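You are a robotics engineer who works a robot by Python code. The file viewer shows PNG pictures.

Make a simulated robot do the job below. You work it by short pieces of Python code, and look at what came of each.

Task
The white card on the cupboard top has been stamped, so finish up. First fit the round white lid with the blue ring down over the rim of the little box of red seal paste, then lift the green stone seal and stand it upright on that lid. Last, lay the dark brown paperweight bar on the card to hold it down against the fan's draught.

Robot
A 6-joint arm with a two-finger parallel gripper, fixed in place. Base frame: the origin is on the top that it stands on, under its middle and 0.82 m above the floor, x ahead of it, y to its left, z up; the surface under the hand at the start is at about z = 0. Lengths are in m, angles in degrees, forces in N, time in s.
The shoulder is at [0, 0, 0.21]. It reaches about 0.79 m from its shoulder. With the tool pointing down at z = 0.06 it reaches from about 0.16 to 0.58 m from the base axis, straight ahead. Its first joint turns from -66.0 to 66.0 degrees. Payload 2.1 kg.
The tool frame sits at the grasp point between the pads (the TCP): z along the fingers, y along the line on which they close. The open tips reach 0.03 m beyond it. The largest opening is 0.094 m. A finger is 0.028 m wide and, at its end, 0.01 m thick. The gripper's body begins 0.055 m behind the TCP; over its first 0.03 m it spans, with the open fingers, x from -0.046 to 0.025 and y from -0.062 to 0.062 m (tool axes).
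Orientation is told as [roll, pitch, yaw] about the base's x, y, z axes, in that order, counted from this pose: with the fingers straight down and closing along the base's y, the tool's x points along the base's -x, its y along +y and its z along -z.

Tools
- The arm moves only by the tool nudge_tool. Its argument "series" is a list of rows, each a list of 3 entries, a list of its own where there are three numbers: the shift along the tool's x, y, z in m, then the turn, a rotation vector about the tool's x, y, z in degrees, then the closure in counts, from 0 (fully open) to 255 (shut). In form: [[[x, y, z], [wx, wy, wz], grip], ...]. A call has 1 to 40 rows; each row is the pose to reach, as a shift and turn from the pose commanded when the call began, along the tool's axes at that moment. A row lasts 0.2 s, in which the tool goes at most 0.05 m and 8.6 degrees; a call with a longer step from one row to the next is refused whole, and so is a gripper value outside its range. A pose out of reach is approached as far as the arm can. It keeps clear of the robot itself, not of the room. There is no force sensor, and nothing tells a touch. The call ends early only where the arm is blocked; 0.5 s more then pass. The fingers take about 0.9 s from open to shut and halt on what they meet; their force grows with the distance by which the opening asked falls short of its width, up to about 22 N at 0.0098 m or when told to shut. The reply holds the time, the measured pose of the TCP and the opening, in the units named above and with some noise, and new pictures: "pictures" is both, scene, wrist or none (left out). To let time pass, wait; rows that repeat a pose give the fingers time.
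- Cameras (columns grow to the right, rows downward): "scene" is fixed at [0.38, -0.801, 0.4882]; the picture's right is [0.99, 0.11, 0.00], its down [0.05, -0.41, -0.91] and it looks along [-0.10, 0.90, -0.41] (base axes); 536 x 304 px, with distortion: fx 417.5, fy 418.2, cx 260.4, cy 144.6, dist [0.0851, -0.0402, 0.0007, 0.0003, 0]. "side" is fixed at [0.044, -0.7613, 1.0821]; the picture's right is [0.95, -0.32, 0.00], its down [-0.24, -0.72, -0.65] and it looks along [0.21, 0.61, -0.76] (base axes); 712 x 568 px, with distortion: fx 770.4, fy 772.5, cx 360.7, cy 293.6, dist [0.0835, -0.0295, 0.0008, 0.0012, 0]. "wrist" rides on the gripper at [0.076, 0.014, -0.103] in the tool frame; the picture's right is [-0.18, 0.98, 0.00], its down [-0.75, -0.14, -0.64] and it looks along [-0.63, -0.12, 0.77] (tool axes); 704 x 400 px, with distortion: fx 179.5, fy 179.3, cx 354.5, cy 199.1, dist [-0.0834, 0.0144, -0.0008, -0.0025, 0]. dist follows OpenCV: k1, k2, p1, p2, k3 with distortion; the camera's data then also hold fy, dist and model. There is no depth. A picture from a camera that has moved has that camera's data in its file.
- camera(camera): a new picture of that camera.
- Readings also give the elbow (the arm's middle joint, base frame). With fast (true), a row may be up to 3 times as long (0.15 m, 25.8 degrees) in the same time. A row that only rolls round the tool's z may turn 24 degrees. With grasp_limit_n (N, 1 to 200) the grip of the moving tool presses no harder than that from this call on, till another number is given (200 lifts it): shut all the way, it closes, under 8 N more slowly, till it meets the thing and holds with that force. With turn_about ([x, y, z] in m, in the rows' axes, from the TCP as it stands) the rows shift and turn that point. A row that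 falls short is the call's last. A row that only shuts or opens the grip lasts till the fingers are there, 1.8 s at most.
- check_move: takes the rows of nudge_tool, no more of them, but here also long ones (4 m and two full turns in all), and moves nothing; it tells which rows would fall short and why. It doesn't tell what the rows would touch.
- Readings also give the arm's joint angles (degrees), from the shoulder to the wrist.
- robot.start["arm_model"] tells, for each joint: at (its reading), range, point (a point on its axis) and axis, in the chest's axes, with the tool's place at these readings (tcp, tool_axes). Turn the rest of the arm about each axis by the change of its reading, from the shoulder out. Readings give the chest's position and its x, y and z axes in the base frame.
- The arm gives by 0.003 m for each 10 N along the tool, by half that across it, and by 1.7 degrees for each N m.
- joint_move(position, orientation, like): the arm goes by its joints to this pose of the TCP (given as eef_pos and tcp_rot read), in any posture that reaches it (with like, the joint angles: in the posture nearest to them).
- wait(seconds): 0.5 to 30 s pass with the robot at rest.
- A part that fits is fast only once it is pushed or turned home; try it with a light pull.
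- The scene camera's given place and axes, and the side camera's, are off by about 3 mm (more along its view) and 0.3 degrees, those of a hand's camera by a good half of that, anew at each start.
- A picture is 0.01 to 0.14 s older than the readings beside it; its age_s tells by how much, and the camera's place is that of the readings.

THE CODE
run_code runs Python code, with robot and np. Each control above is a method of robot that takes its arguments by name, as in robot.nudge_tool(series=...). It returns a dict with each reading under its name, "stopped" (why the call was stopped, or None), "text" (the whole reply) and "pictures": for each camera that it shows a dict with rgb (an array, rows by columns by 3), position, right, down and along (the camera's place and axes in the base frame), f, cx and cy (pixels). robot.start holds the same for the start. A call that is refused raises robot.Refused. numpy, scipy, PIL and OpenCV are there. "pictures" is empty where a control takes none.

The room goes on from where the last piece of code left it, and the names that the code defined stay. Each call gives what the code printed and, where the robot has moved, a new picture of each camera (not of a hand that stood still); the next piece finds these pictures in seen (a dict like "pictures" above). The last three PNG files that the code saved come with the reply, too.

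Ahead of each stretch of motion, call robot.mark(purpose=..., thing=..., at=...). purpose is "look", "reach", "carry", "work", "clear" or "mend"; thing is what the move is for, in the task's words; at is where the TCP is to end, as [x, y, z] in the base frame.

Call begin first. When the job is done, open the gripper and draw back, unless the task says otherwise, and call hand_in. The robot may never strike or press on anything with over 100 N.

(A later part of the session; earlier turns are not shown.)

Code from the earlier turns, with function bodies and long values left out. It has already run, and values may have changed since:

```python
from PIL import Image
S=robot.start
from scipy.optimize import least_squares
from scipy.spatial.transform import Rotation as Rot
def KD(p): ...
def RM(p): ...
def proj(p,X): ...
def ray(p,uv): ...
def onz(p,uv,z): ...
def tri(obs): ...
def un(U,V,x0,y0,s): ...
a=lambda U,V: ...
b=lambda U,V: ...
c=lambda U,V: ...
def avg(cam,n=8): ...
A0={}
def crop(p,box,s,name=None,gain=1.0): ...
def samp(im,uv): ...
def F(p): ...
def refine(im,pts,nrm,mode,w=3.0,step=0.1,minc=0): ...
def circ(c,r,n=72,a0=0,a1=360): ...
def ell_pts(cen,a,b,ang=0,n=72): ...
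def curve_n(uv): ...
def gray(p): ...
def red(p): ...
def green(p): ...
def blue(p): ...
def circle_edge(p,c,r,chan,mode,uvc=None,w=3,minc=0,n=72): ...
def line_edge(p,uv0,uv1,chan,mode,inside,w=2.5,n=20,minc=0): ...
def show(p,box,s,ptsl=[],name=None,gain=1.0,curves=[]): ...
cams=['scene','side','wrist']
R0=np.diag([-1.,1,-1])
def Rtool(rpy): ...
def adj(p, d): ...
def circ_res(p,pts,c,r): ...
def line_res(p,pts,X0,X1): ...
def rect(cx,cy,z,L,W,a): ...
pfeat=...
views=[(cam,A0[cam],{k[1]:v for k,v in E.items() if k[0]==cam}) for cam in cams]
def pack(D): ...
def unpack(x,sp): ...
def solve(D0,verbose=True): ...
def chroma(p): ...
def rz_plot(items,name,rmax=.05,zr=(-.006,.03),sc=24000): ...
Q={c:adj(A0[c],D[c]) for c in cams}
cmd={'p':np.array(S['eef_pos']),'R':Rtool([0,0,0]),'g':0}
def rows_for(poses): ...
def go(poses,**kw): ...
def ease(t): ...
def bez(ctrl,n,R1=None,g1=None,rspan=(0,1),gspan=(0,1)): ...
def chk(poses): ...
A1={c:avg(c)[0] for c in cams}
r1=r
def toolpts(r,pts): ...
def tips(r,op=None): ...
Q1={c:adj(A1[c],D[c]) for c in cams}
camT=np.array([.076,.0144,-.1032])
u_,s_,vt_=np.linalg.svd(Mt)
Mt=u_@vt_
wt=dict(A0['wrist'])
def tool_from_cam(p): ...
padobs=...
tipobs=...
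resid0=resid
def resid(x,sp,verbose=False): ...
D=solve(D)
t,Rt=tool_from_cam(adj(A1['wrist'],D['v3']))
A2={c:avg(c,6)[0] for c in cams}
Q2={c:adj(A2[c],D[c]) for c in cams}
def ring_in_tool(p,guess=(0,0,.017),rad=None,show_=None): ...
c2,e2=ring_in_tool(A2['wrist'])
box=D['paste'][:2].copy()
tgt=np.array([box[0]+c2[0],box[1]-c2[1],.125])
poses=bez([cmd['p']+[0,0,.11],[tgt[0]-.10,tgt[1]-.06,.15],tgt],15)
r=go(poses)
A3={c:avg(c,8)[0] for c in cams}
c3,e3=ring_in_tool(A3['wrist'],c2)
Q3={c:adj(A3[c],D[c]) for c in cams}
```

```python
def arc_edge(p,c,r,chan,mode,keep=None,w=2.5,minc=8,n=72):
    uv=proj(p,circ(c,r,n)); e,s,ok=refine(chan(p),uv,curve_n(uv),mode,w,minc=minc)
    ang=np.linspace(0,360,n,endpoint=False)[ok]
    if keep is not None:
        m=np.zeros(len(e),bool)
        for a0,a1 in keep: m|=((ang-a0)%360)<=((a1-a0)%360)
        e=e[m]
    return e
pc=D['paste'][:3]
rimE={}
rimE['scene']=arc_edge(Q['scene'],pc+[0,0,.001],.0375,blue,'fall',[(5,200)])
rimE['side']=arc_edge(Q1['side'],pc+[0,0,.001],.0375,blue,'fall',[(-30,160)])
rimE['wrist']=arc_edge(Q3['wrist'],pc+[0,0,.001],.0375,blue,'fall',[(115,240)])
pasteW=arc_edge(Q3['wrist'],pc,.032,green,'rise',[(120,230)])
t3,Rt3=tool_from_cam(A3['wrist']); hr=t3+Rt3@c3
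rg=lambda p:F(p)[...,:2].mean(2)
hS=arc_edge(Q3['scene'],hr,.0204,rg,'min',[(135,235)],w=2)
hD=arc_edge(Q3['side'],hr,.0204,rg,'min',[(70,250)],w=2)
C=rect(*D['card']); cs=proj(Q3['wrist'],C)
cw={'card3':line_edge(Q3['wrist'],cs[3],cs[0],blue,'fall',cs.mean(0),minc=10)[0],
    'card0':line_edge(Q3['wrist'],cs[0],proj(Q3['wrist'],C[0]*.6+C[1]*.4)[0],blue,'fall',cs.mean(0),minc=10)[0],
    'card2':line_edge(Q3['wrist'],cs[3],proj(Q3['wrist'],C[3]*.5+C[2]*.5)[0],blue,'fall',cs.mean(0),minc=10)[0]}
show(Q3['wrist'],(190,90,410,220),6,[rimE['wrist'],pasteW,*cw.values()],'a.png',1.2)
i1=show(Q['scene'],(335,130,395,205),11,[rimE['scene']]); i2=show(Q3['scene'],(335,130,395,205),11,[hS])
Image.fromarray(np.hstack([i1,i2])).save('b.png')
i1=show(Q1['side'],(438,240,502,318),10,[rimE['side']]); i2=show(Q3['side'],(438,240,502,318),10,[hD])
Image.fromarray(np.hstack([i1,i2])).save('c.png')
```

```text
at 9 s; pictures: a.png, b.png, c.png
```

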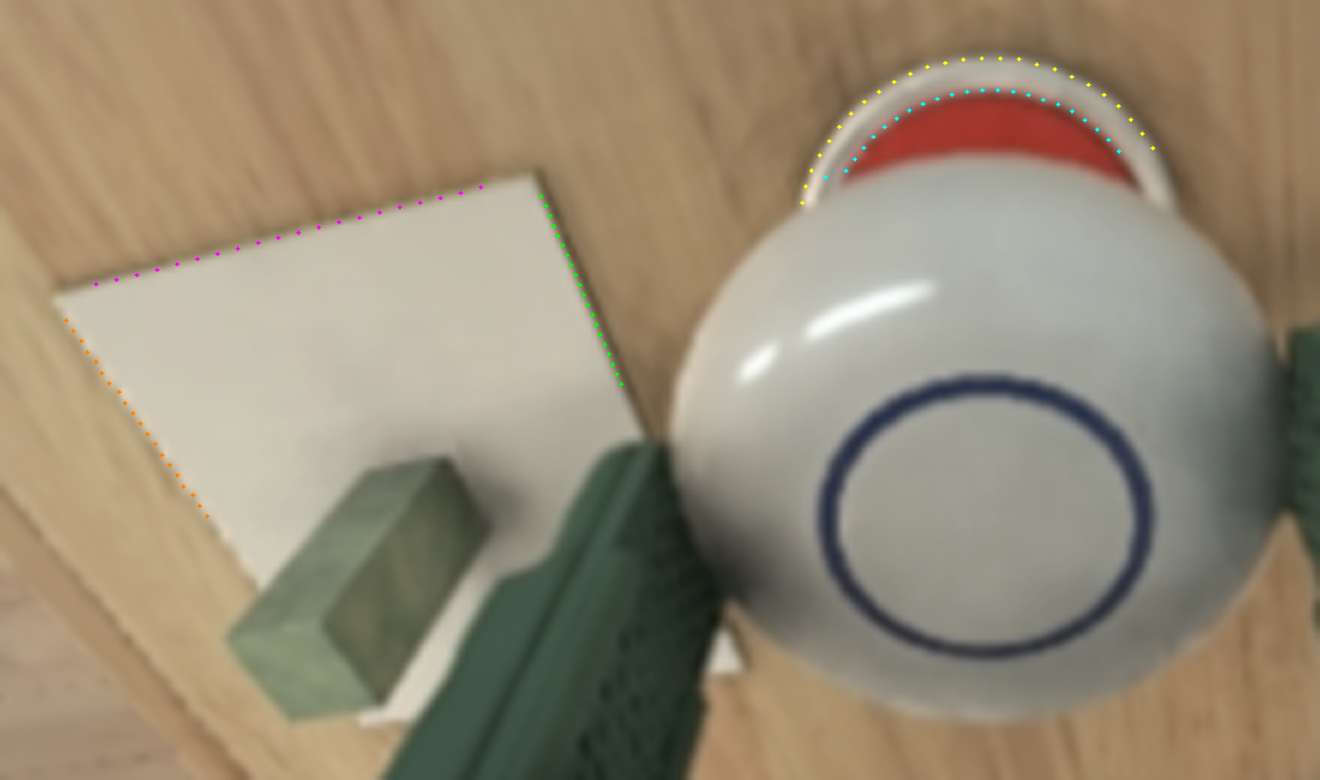

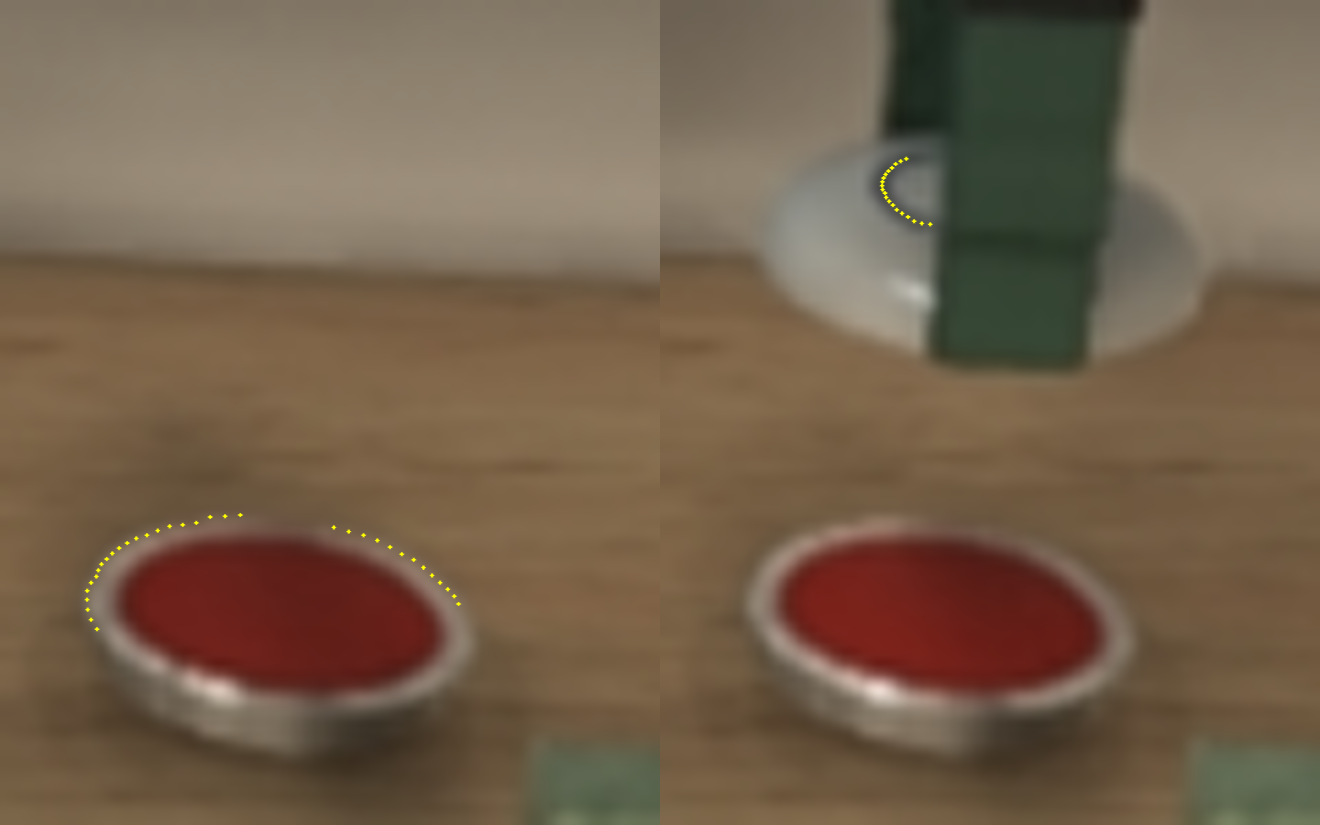

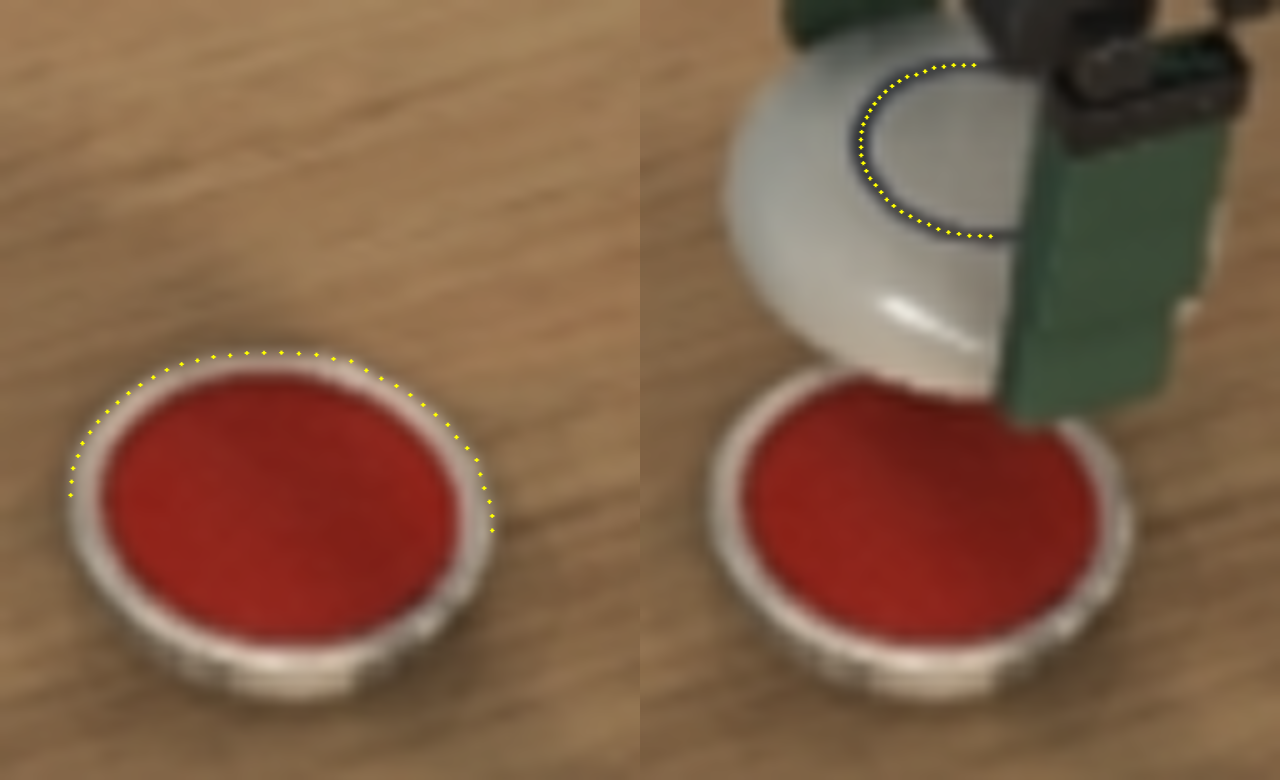

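```python
views[0][2]['rim']=rimE['scene']; views[1][2]['rim']=rimE['side']
views[0][2]['held']=hS; views[1][2]['held']=hD
views.append(('wrist',A3['wrist'],{'rim':rimE['wrist'],'paste':pasteW[:-1],'held':e3,**cw}))
D['v4']=np.zeros(6); D['rim']=np.r_[pc,.038]; D['held']=np.r_[hr,.0204]
resid1=resid
def resid(x,sp,verbose=False):
    D=unpack(x,sp)
    return np.r_[resid1(x,sp,verbose),(D['rim'][:2]-D['paste'][:2])/.0001,(D['held'][3]-D['ring'][3])/.00003]
D=solve(D)
print('held - box',D['held'][:3]-D['rim'][:3])
t,Rt=tool_from_cam(adj(A3['wrist'],D['v4'])); print('tool',t,Rot.from_matrix(Rt@R0).as_euler('xyz',degrees=True))
Q={c:adj(A0[c],D[c]) for c in cams}; Q1={c:adj(A1[c],D[c]) for c in cams}; Q3={c:adj(A3[c],D[c]) for c in cams}
items=[]
for q,col in [(Q['scene'],(255,0,0)),(Q1['side'],(0,150,0))]:
    e=arc_edge(q,D['rim'][:3]-[0,0,.005],.038,blue,'fall',w=3,minc=3); items.append((q,e,D['rim'],col))
items.append((adj(Q3['wrist'],D['v4']),rimE['wrist'],D['rim'],(0,0,255)))
rz_plot(items,'a.png')
i1=show(Q['scene'],(335,165,395,210),11,[items[0][1]]); i2=show(Q1['side'],(438,268,502,318),10,[items[1][1]])
Image.fromarray(np.hstack([i1,i2[:495]])).save('b.png')
```

```text
0 scene ring 0.03 0.09
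0 scene paste 0.07 0.11
0 scene card0 -0.06 0.16
0 scene card1 -0.02 0.1
0 scene card2 -0.02 0.14
0 scene card3 -0.12 0.12
0 scene rim -0.13 0.25
0 scene held 0.01 0.12
1 side ring 0.01 0.07
1 side paste -0.1 0.16
1 side card0 0.04 0.14
1 side card1 0.01 0.09
1 side card2 -0.04 0.13
1 side card3 0.01 0.09
1 side rim 0.11 0.14
1 side held -0.01 0.09
2 wrist ring 0.02 0.07
2 wrist card0 -0.17 0.13
2 wrist card1 0.04 0.23
2 wrist card2 -0.07 0.16
2 wrist card3 0.17 0.1
3 wrist ring -0.03 0.09
4 wrist rim -0.02 0.09
4 wrist paste 0.02 0.09
4 wrist held -0.0 0.09
4 wrist card3 -0.0 0.07
4 wrist card0 0.08 0.07
4 wrist card2 0.09 0.15
pad [-0.1701  0.2327]
pad [ 0.2244 -0.2827]
pad [-0.0133 -0.097 ]
pad [0.0061 0.2206]
tip scene [-0.0567  0.1879]
tip side [-0.3349 -0.2771]
tip scene [-0.0522  0.1952]
tip side [-0.0975 -0.0475]
cost 31.917736807758008
scene [ 0.0013 -0.0013  0.0044 -0.0017 -0.0061 -0.0021] [0.0015 0.0015 0.0015 0.002  0.0019 0.0018]
side [-0.0006  0.0001  0.0059 -0.0026  0.0004 -0.0012] [0.0019 0.002  0.0022 0.0016 0.0016 0.0017]
wrist [-0.0003 -0.0006  0.0024  0.0009 -0.0036 -0.003 ] [0.0003 0.0004 0.0008 0.0017 0.0018 0.0014]
ring [ 0.2284 -0.1194  0.0144  0.0204] [0.0005 0.0004 0.0007 0.0001]
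paste [0.5177 0.0485 0.0137 0.0326] [0.0006 0.0005 0.0009 0.0001]
card [ 0.5527 -0.0988  0.0014  0.134   0.119  -0.0002] [0.0006 0.0006 0.0009 0.0004 0.0004 0.004 ]
gold end [0.3256 0.0065 0.0188] [0.0008 0.0013 0.0018]
gold end2 [0.2056 0.1124 0.0194] [0.001  0.0025 0.0024]
bar top1 [0.1809 0.1147 0.0156] [0.001  0.0025 0.0025]
bar top2 [0.2033 0.1362 0.0192] [0.001  0.0026 0.0025]
bar top3 [0.3508 0.0045 0.018 ] [0.0009 0.0021 0.0022]
bar top4 [ 0.3294 -0.019   0.0172] [0.0009 0.002  0.0022]
seal top -- [ 0.5414 -0.1093  0.0672] [0.0011 0.0019 0.002 ]
seal top +- [ 0.5635 -0.1102  0.0688] [0.0012 0.0019 0.002 ]
seal top ++ [ 0.563  -0.089   0.0689] [0.0012 0.0019 0.002 ]
seal top -+ [ 0.5421 -0.0862  0.066 ] [0.0011 0.0019 0.002 ]
seal bot -- [ 0.5418 -0.1111  0.0029] [0.0012 0.0019 0.0022]
seal bot +- [ 0.5649 -0.1109  0.0034] [0.0012 0.002  0.0022]
bar bot4 [ 0.329  -0.0181  0.0001] [0.0009 0.0021 0.0022]
pad [0.0133 0.0482 0.0301 0.0572] [0.0002 0.0003 0.0005 0.0007]
v2 [ 0.0002  0.0003 -0.0001  0.0009 -0.0014 -0.0006] [0.0004 0.0004 0.0003 0.0011 0.0011 0.0012]
v3 [-0.0002 -0.0003 -0.     -0.0006  0.0005  0.0002] [0.0003 0.0004 0.0004 0.0013 0.0013 0.0014]
v4 [-0.     -0.0001  0.     -0.0005  0.0001  0.0001] [0.0004 0.0004 0.0004 0.0012 0.0013 0.0013]
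rim [0.5177 0.0484 0.0143 0.038 ] [0.0006 0.0005 0.001  0.0002]
held [0.5181 0.0477 0.1088 0.0204] [0.0006 0.0004 0.0008 0.0001]
held - box [ 0.0004 -0.0008  0.0945]
tool [0.5173 0.0477 0.1251] [-0.187  -0.1319 -0.1477]
at 9 s; pictures: a.png, b.png
```

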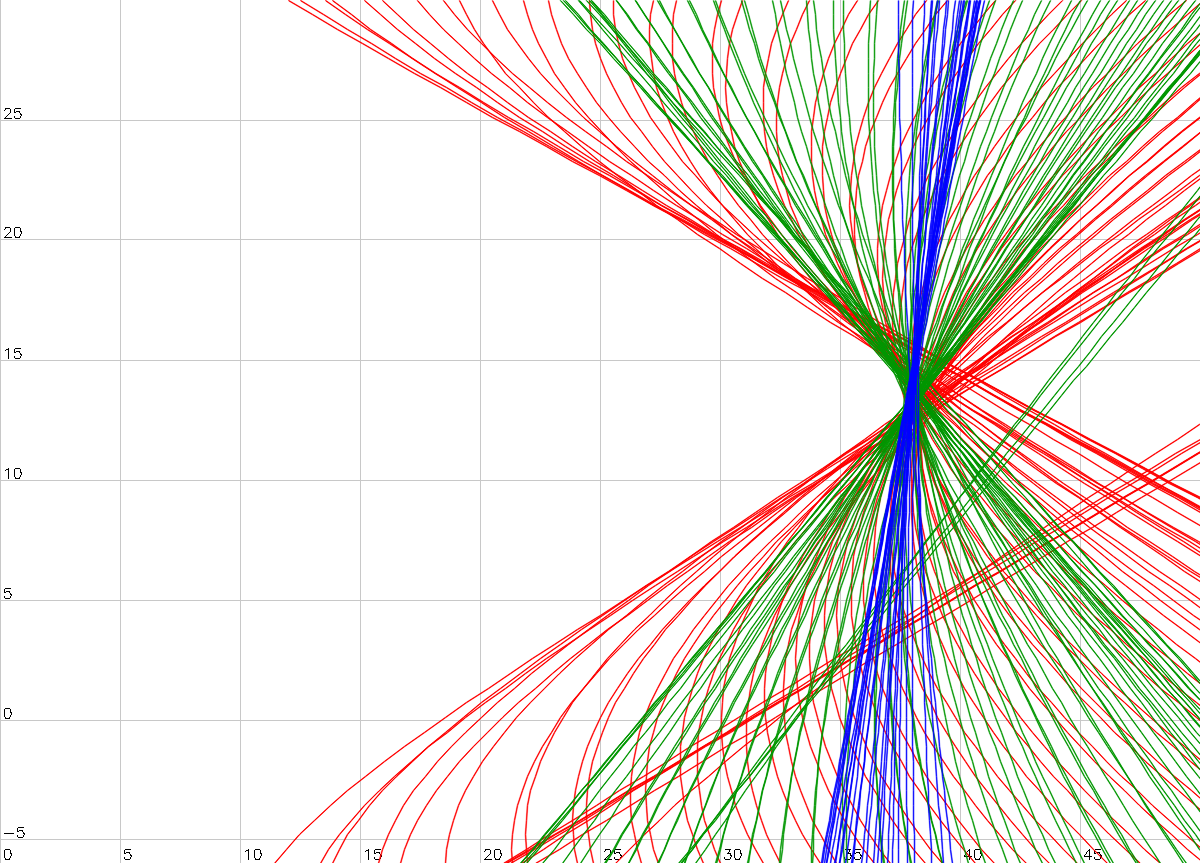

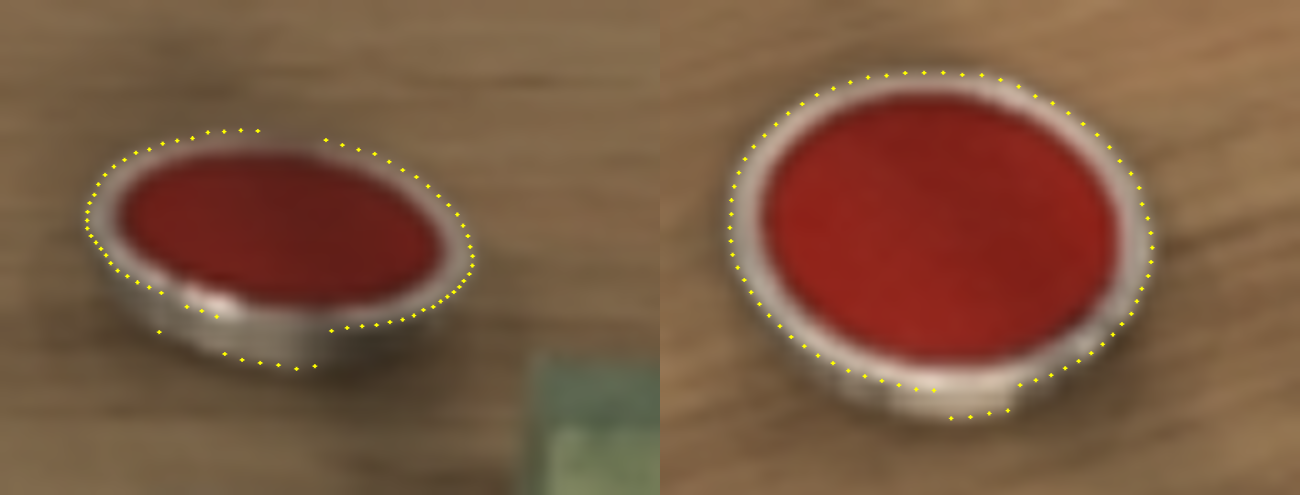

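```python
tgt=cmd['p']+[-.0004,.0008,0]; tgt[2]=.049
robot.mark(purpose='carry',thing='round white lid with the blue ring',at=[float(tgt[0]),float(tgt[1]),0.038])
r=go(bez([tgt],6))
def look(n=8):
    A={c:avg(c,n)[0] for c in cams}; return A,{c:adj(A[c],D[c]) for c in cams}
def held_fixed(Qx,guess,keepS=[(135,235)],keepD=[(80,240)],wrist=True):
    c=np.array(guess,float)
    for it in range(2):
        hS=arc_edge(Qx['scene'],c,.0204,rg,'min',keepS,w=2); hD=arc_edge(Qx['side'],c,.0204,rg,'min',keepD,w=2)
        s=least_squares(lambda x:np.r_[circ_res(Qx['scene'],hS,x,.0204),circ_res(Qx['side'],hD,x,.0204)],c,x_scale=1e-3,loss='soft_l1',f_scale=.3); c=s.x
    print('ring by fixed cams',c,'rms',s.fun.std().round(2),'off box',c-D['rim'][:3])
    return c,hS,hD
A4,Q4=look(); r4=r
t,Rt=tool_from_cam(A4['wrist']); c4,e4=ring_in_tool(A4['wrist'],c3); print('tool',t,'ring',t+Rt@c4)
c,hS,hD=held_fixed(Q4,t+Rt@c4)
def boxview(Qx,pts=([],[]),name='a.png'):
    i1=show(Qx['scene'],(333,150,393,210),11,[pts[0]] if len(pts[0]) else [],None,1.3); i2=show(Qx['side'],(436,252,502,318),10,[pts[1]] if len(pts[1]) else [],None,1.3)
    Image.fromarray(np.hstack([i1,i2])).save(name)
boxview(Q4,(hS,hD))
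```

```text
{'time_s': 10.1, 'eef_pos': [0.5146, 0.0453, 0.0479], 'tcp_rot': [-0.1, -0.1, 0.0], 'opening': 0.0815, 'stopped': None} cmd [0.516  0.0486 0.049 ]
ring in tool [-0.0008 -0.      0.0164] rms 0.08 | free tilt [-0.0007 -0.      0.0163] [-0.1  0.2] n 72
tool [0.5162 0.0479 0.0481] ring [0.5169 0.0478 0.0316]
ring by fixed cams [0.5172 0.049  0.0319] rms 0.08 off box [-0.0005  0.0006  0.0176]
at 10 s; pictures: scene, wrist, side, a.png
```

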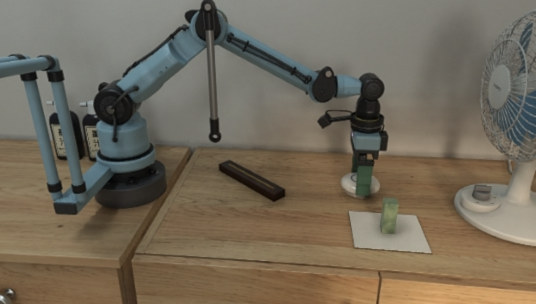

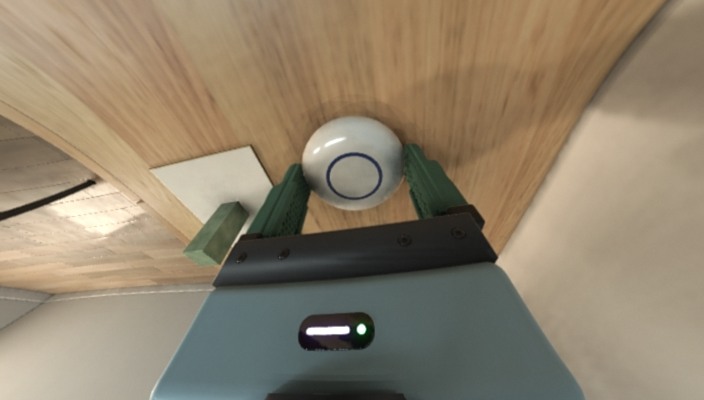

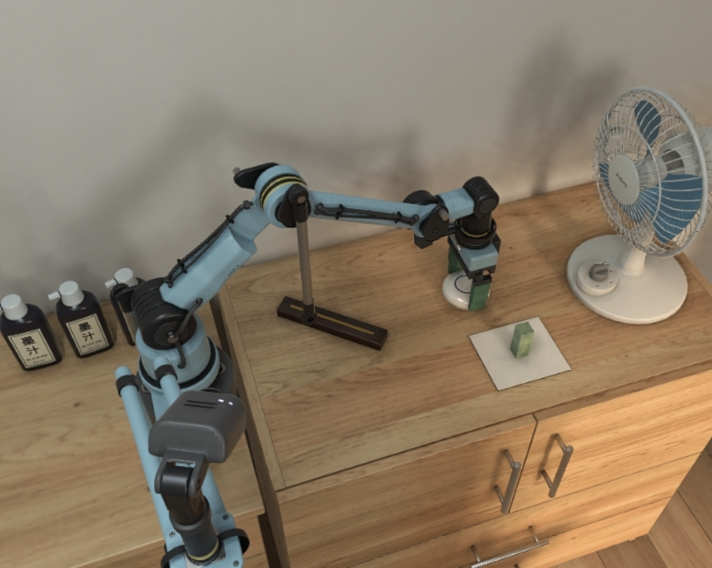

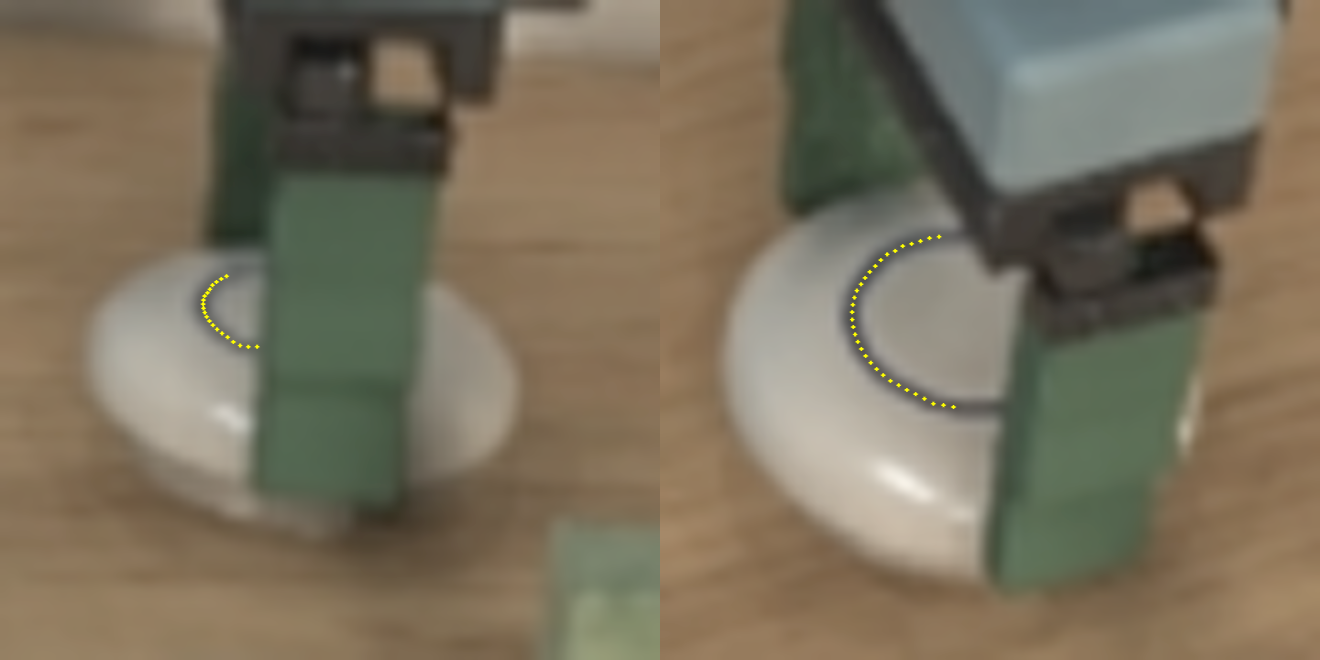

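```python
tgt=cmd['p']+[.0006,-.0001,0]; tgt[2]=.0395
robot.mark(purpose='carry',thing='round white lid with the blue ring',at=tgt.tolist())
r=go(bez([[tgt[0],tgt[1],.047],tgt],4))
A5,Q5=look(); r5=r
t,Rt=tool_from_cam(A5['wrist']); c5,e5=ring_in_tool(A5['wrist'],c3); print('tool',t,'ring',t+Rt@c5)
c,hS,hD=held_fixed(Q5,t+Rt@c5)
boxview(Q5,(hS,hD))
```

```text
{'time_s': 11.1, 'eef_pos': [0.5153, 0.047, 0.0402], 'tcp_rot': [-0.1, -0.1, 0.0], 'opening': 0.0815, 'stopped': None} cmd [0.5166 0.0485 0.0395]
ring in tool [-0.0008 -0.      0.0165] rms 0.09 | free tilt [-0.0006 -0.      0.0162] [-0.2  0.4] n 72
tool [0.5164 0.0468 0.0412] ring [0.5172 0.0467 0.0247]
ring by fixed cams [0.5182 0.0493 0.0236] rms 0.15 off box [0.0005 0.0008 0.0093]
at 11 s; pictures: scene, wrist, side, a.png
```

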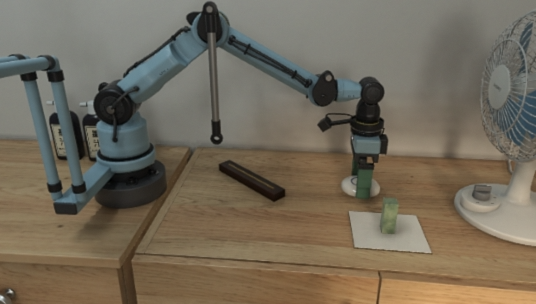

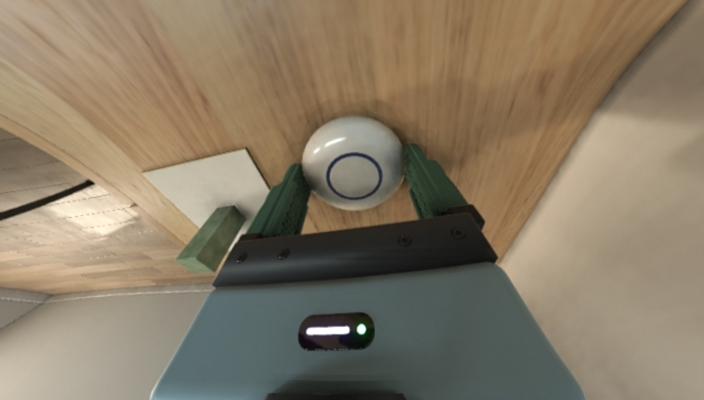

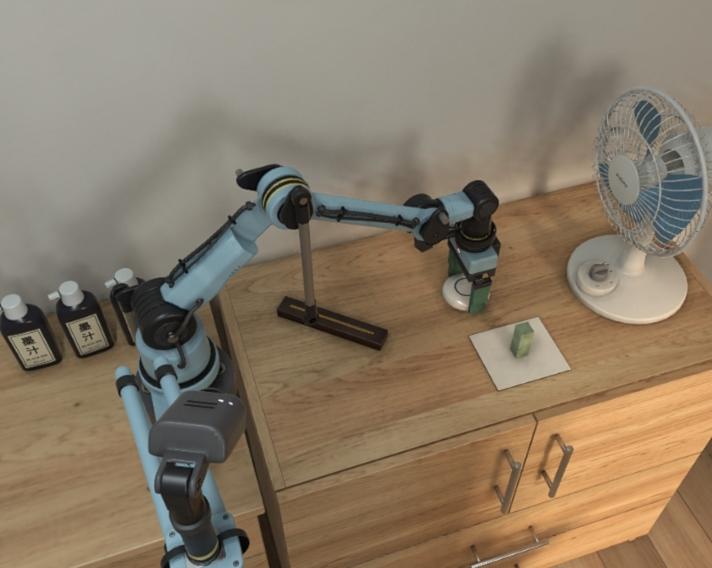

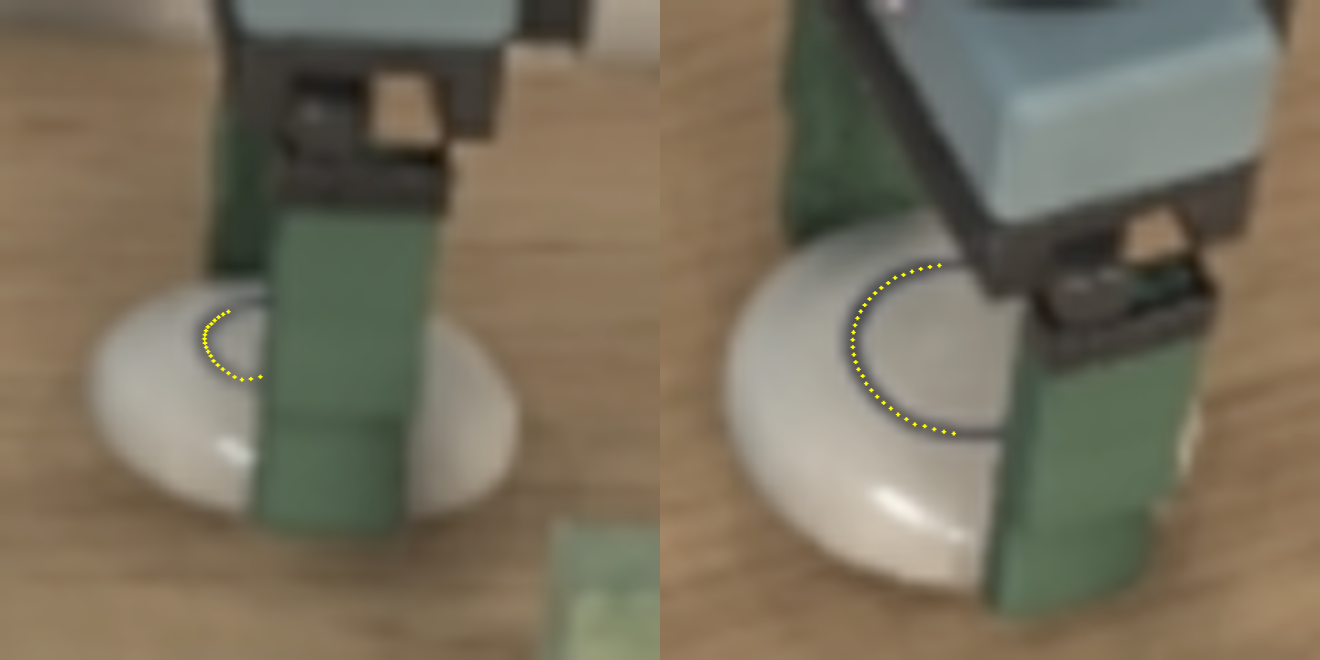

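```python
def tool_by_card(p):
    q=adj(p,D['wrist']); C=rect(*D['card']); cs=proj(q,C); m=cs.mean(0)
    segs={3:(C[3],C[0]),0:(C[0],C[0]*.7+C[1]*.3),2:(C[3],C[3]*.6+C[2]*.4)}
    ed={}
    for j,(a_,b_) in segs.items():
        X=a_+np.outer(np.linspace(.08,.92,20),b_-a_); uv=proj(q,X); tg=proj(q,X+(b_-a_)*.01)-uv; n=np.c_[tg[:,1],-tg[:,0]]; n/=np.linalg.norm(n,axis=1,keepdims=True)
        if np.mean(np.sum(n*(uv-m),1))<0: n=-n
        ed[j]=refine(blue(q),uv,n,'fall',4,minc=8)[0]
    def f(x):
        q2=dict(q);q2['position']=q['position']+x
        return np.concatenate([line_res(q2,e,C[j],C[(j+1)%4]) for j,e in ed.items()])
    s=least_squares(f,np.zeros(3),x_scale=1e-3,loss='soft_l1',f_scale=.3)
    t=tool_from_cam(p)[0]+s.x; print('tool by card',t,'rms',s.fun.std().round(2)); return t
for A in (A3,A4,A5): tool_by_card(A['wrist'])
tgt=cmd['p'].copy(); tgt[2]=.0365
robot.mark(purpose='work',thing='round white lid with the blue ring',at=tgt.tolist())
r=go(bez([tgt],3))
A6,Q6=look(); r6=r
t=tool_by_card(A6['wrist']); Rt=tool_from_cam(A6['wrist'])[1]; c6,e6=ring_in_tool(A6['wrist'],c3); print('ring',t+Rt@c6)
c,hS,hD=held_fixed(Q6,t+Rt@c6)
boxview(Q6,(hS,hD))
```

```text
tool by card [0.5174 0.0473 0.1245] rms 0.12
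tool by card [0.5164 0.0478 0.0476] rms 0.12
tool by card [0.5178 0.0477 0.0397] rms 0.1
{'time_s': 11.7, 'eef_pos': [0.5153, 0.047, 0.0401], 'tcp_rot': [-0.1, -0.1, 0.0], 'opening': 0.0815, 'stopped': None} cmd [0.5166 0.0485 0.0365]
tool by card [0.5178 0.0477 0.0396] rms 0.1
ring in tool [-0.0008 -0.      0.0165] rms 0.08 | free tilt [-0.0007 -0.      0.0163] [-0.1  0.3] n 72
ring [0.5186 0.0476 0.0232]
ring by fixed cams [0.5182 0.0491 0.0237] rms 0.13 off box [0.0005 0.0006 0.0094]
at 12 s; pictures: scene, wrist, side, a.png
```

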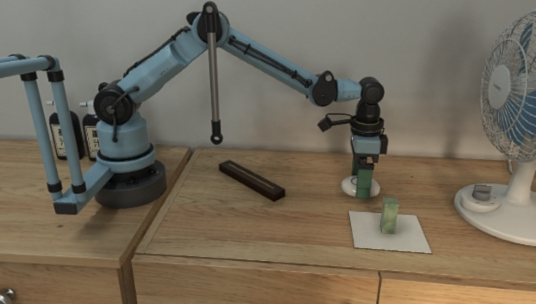

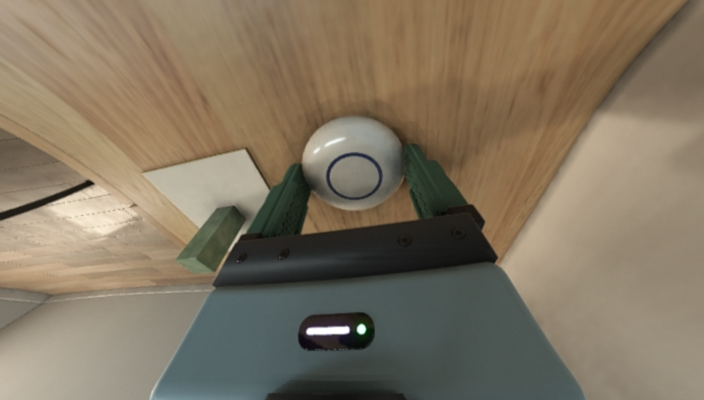

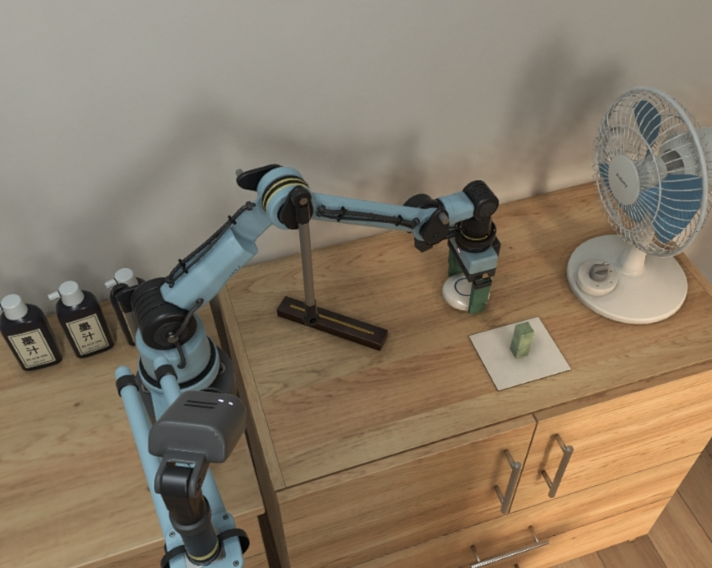

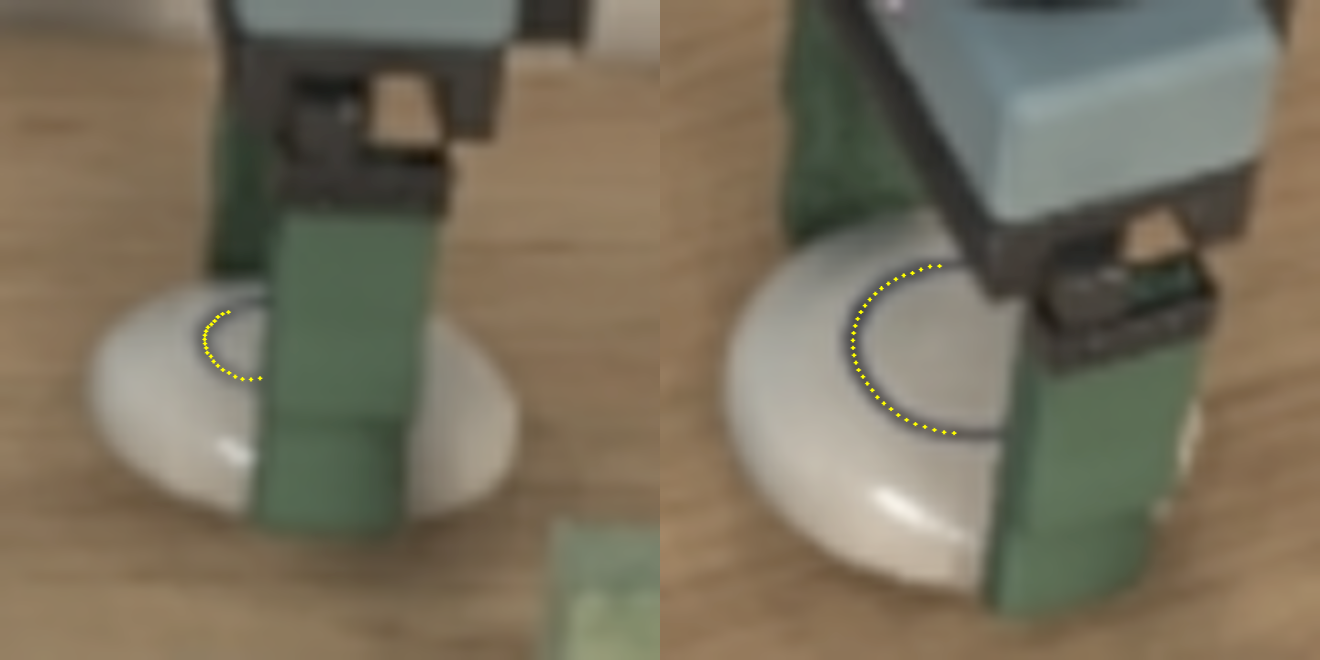

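```python
tgt=cmd['p'].copy(); tgt[2]=.033
robot.mark(purpose='work',thing='round white lid with the blue ring',at=[float(tgt[0]),float(tgt[1]),0.039])
r=go(bez([tgt],2),grasp_limit_n=20)
A7,Q7=look(); r7=r
t=tool_by_card(A7['wrist']); Rt=tool_from_cam(A7['wrist'])[1]; c7,e7=ring_in_tool(A7['wrist'],c3); print('ring',t+Rt@c7)
c,hS,hD=held_fixed(Q7,t+Rt@c7)
# seal corners for the next step
crop(A3['wrist'],(220,158,280,218),14,'a.png',1.3)
crop(A7['wrist'],(168,198,258,280),12,'b.png',1.3)
i1=crop(A0['scene'],(372,190,408,242),16,None,1.2); i2=crop(A0['side'],(502,312,544,364),16,None,1.2)
Image.fromarray(np.hstack([i1,i2])).save('c.png')
```

```text
{'time_s': 12.5, 'eef_pos': [0.5162, 0.047, 0.0407], 'tcp_rot': [0.0, -0.1, -0.1], 'opening': 0.0821, 'stopped': None} cmd [0.5166 0.0485 0.033 ]
tool by card [0.5176 0.0477 0.0386] rms 0.1
ring in tool [-0.0009 -0.      0.0158] rms 0.09 | free tilt [-0.0007 -0.      0.0155] [0.1 0.4] n 72
ring [0.5185 0.0476 0.0228]
ring by fixed cams [0.5182 0.049  0.0236] rms 0.11 off box [0.0005 0.0006 0.0093]
at 13 s; pictures: scene, wrist, side, a.png, b.png, c.png
```

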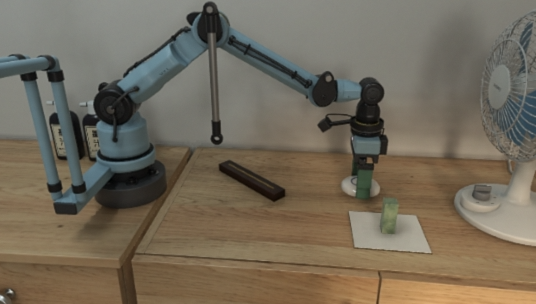

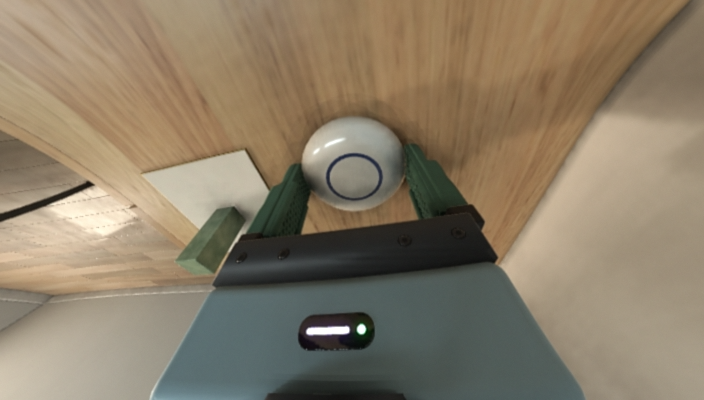

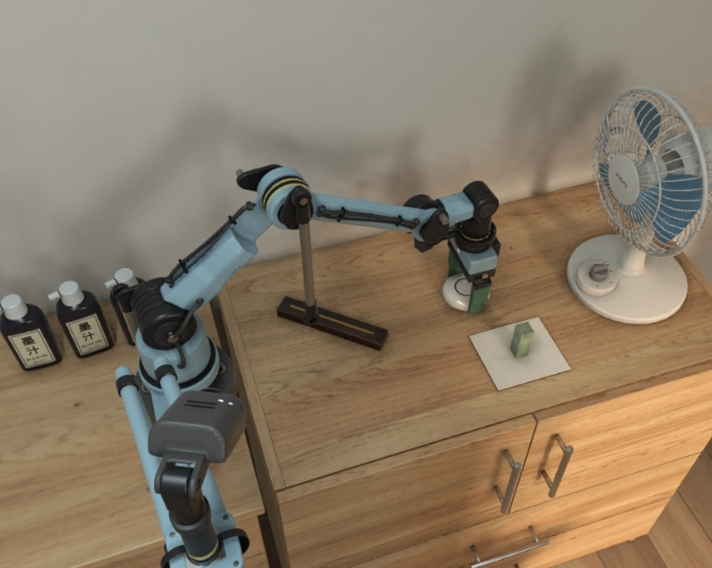

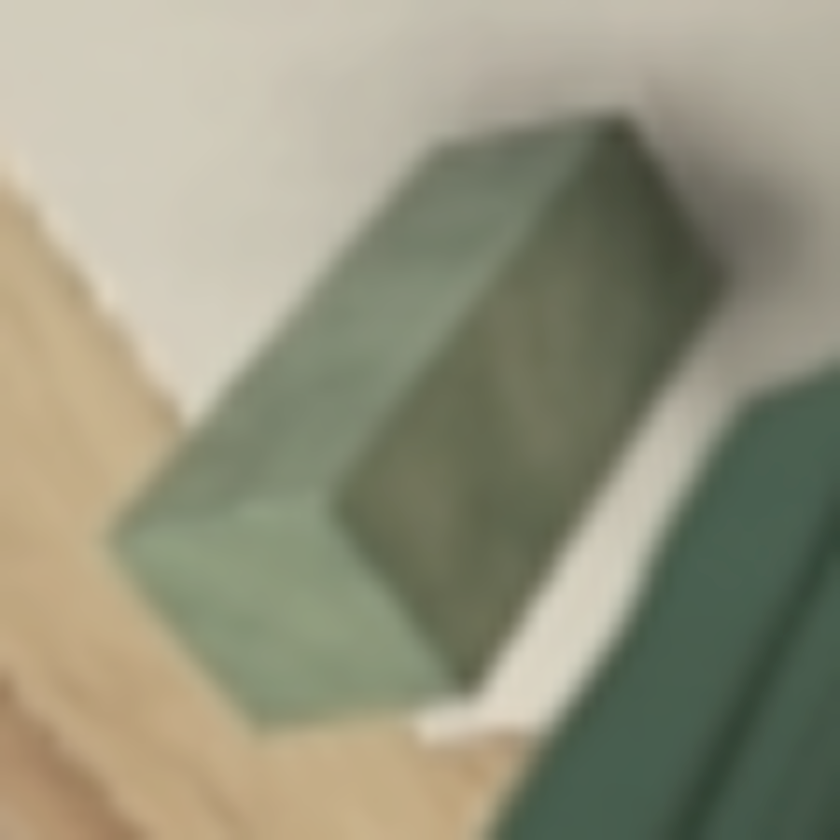

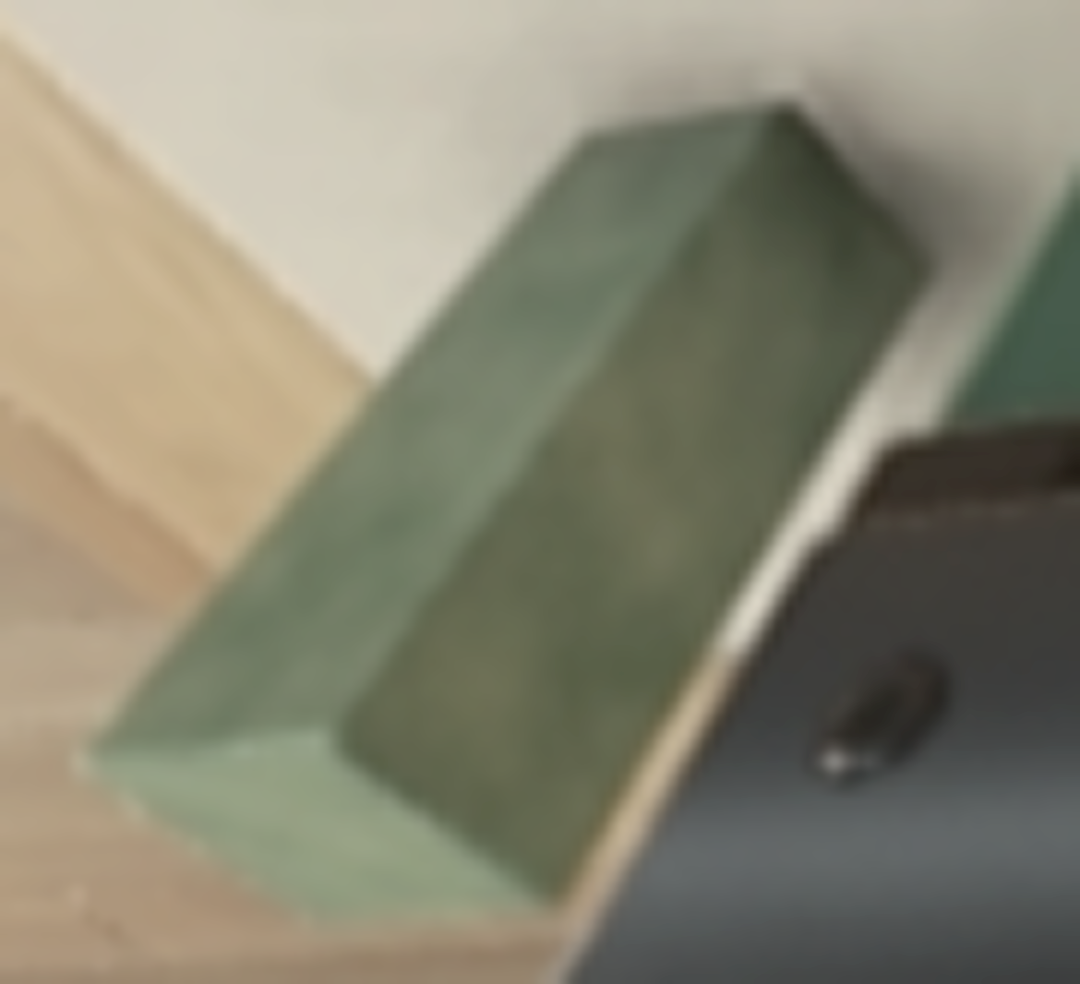

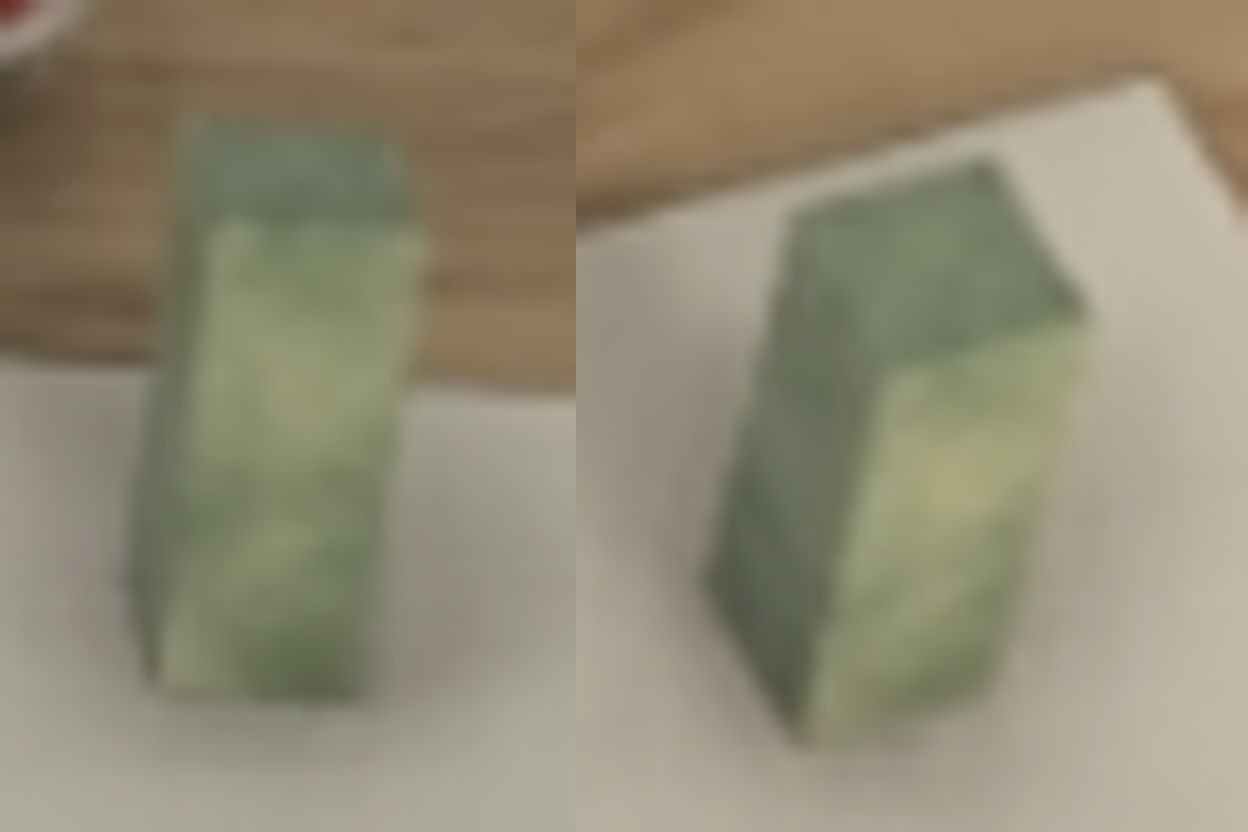

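```python
def wcam(p):
    t=tool_by_card(p); q=adj(p,D['wrist']); q['position']=q['position']+t-tool_from_cam(p)[0]; return q
W3=adj(adj(A3['wrist'],D['wrist']),D['v4']); W7=wcam(A7['wrist'])
# corner = (sx,sy,top)
so=[(W3,(-1,-1,0),un(440,148,220,158,14)),(W3,(-1,1,0),un(624,108,220,158,14)),(W3,(1,1,0),un(735,283,220,158,14)),
    (W3,(-1,-1,1),un(102,543,220,158,14)),(W3,(-1,1,1),un(328,495,220,158,14)),(W3,(1,1,1),un(472,698,220,158,14)),(W3,(1,-1,1),un(257,738,220,158,14)),
    (W7,(-1,-1,0),un(585,135,168,198,12)),(W7,(-1,1,0),un(790,98,168,198,12)),(W7,(1,1,0),un(935,268,168,198,12)),
    (W7,(-1,-1,1),un(78,757,168,198,12)),(W7,(-1,1,1),un(332,732,168,198,12)),(W7,(1,1,1),un(558,912,168,198,12)),
    (Q['scene'],(-1,-1,0),un(160,697,372,190,16)),(Q['scene'],(1,-1,0),un(360,703,372,190,16)),(Q['scene'],(-1,-1,1),un(212,222,372,190,16)),(Q['scene'],(1,-1,1),un(428,228,372,190,16)),
    (Q['side'],(-1,-1,0),un(803-576,752,502,312,16)),(Q['side'],(-1,1,0),un(702-576,582,502,312,16)),(Q['side'],(-1,-1,1),un(885-576,372,502,312,16)),(Q['side'],(1,-1,1),un(1095-576,315,502,312,16)),(Q['side'],(1,1,1),un(995-576,153,502,312,16)),(Q['side'],(-1,1,1),un(792-576,210,502,312,16))]
def corner(x,k):
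    cx,cy,z0,wx,wy,h,a=x; v=np.array([k[0]*wx/2,k[1]*wy/2]); return [cx+np.cos(a)*v[0]-np.sin(a)*v[1],cy+np.sin(a)*v[0]+np.cos(a)*v[1],z0+h*k[2]]
s=least_squares(lambda x:np.concatenate([proj(q,corner(x,k))[0]-uv for q,k,uv in so]),[.553,-.099,.002,.023,.023,.066,0],x_scale=1e-3)
seal=s.x; print(seal,np.degrees(seal[6]),s.fun.std())
# bar
crop(A0['wrist'],(395,0,490,100),10,'a.png',1.6)
crop(A0['side'],(270,288,396,356),11,'b.png',1.6)
crop(A0['scene'],(212,154,292,208),16,'c.png',1.6);
```

```text
tool by card [0.5176 0.0477 0.0386] rms 0.1
[ 0.5525 -0.0984  0.0018  0.023   0.0224  0.0649  0.0125] 0.7181443112252291 0.3196761201543762
at 13 s; pictures: a.png, b.png, c.png
```

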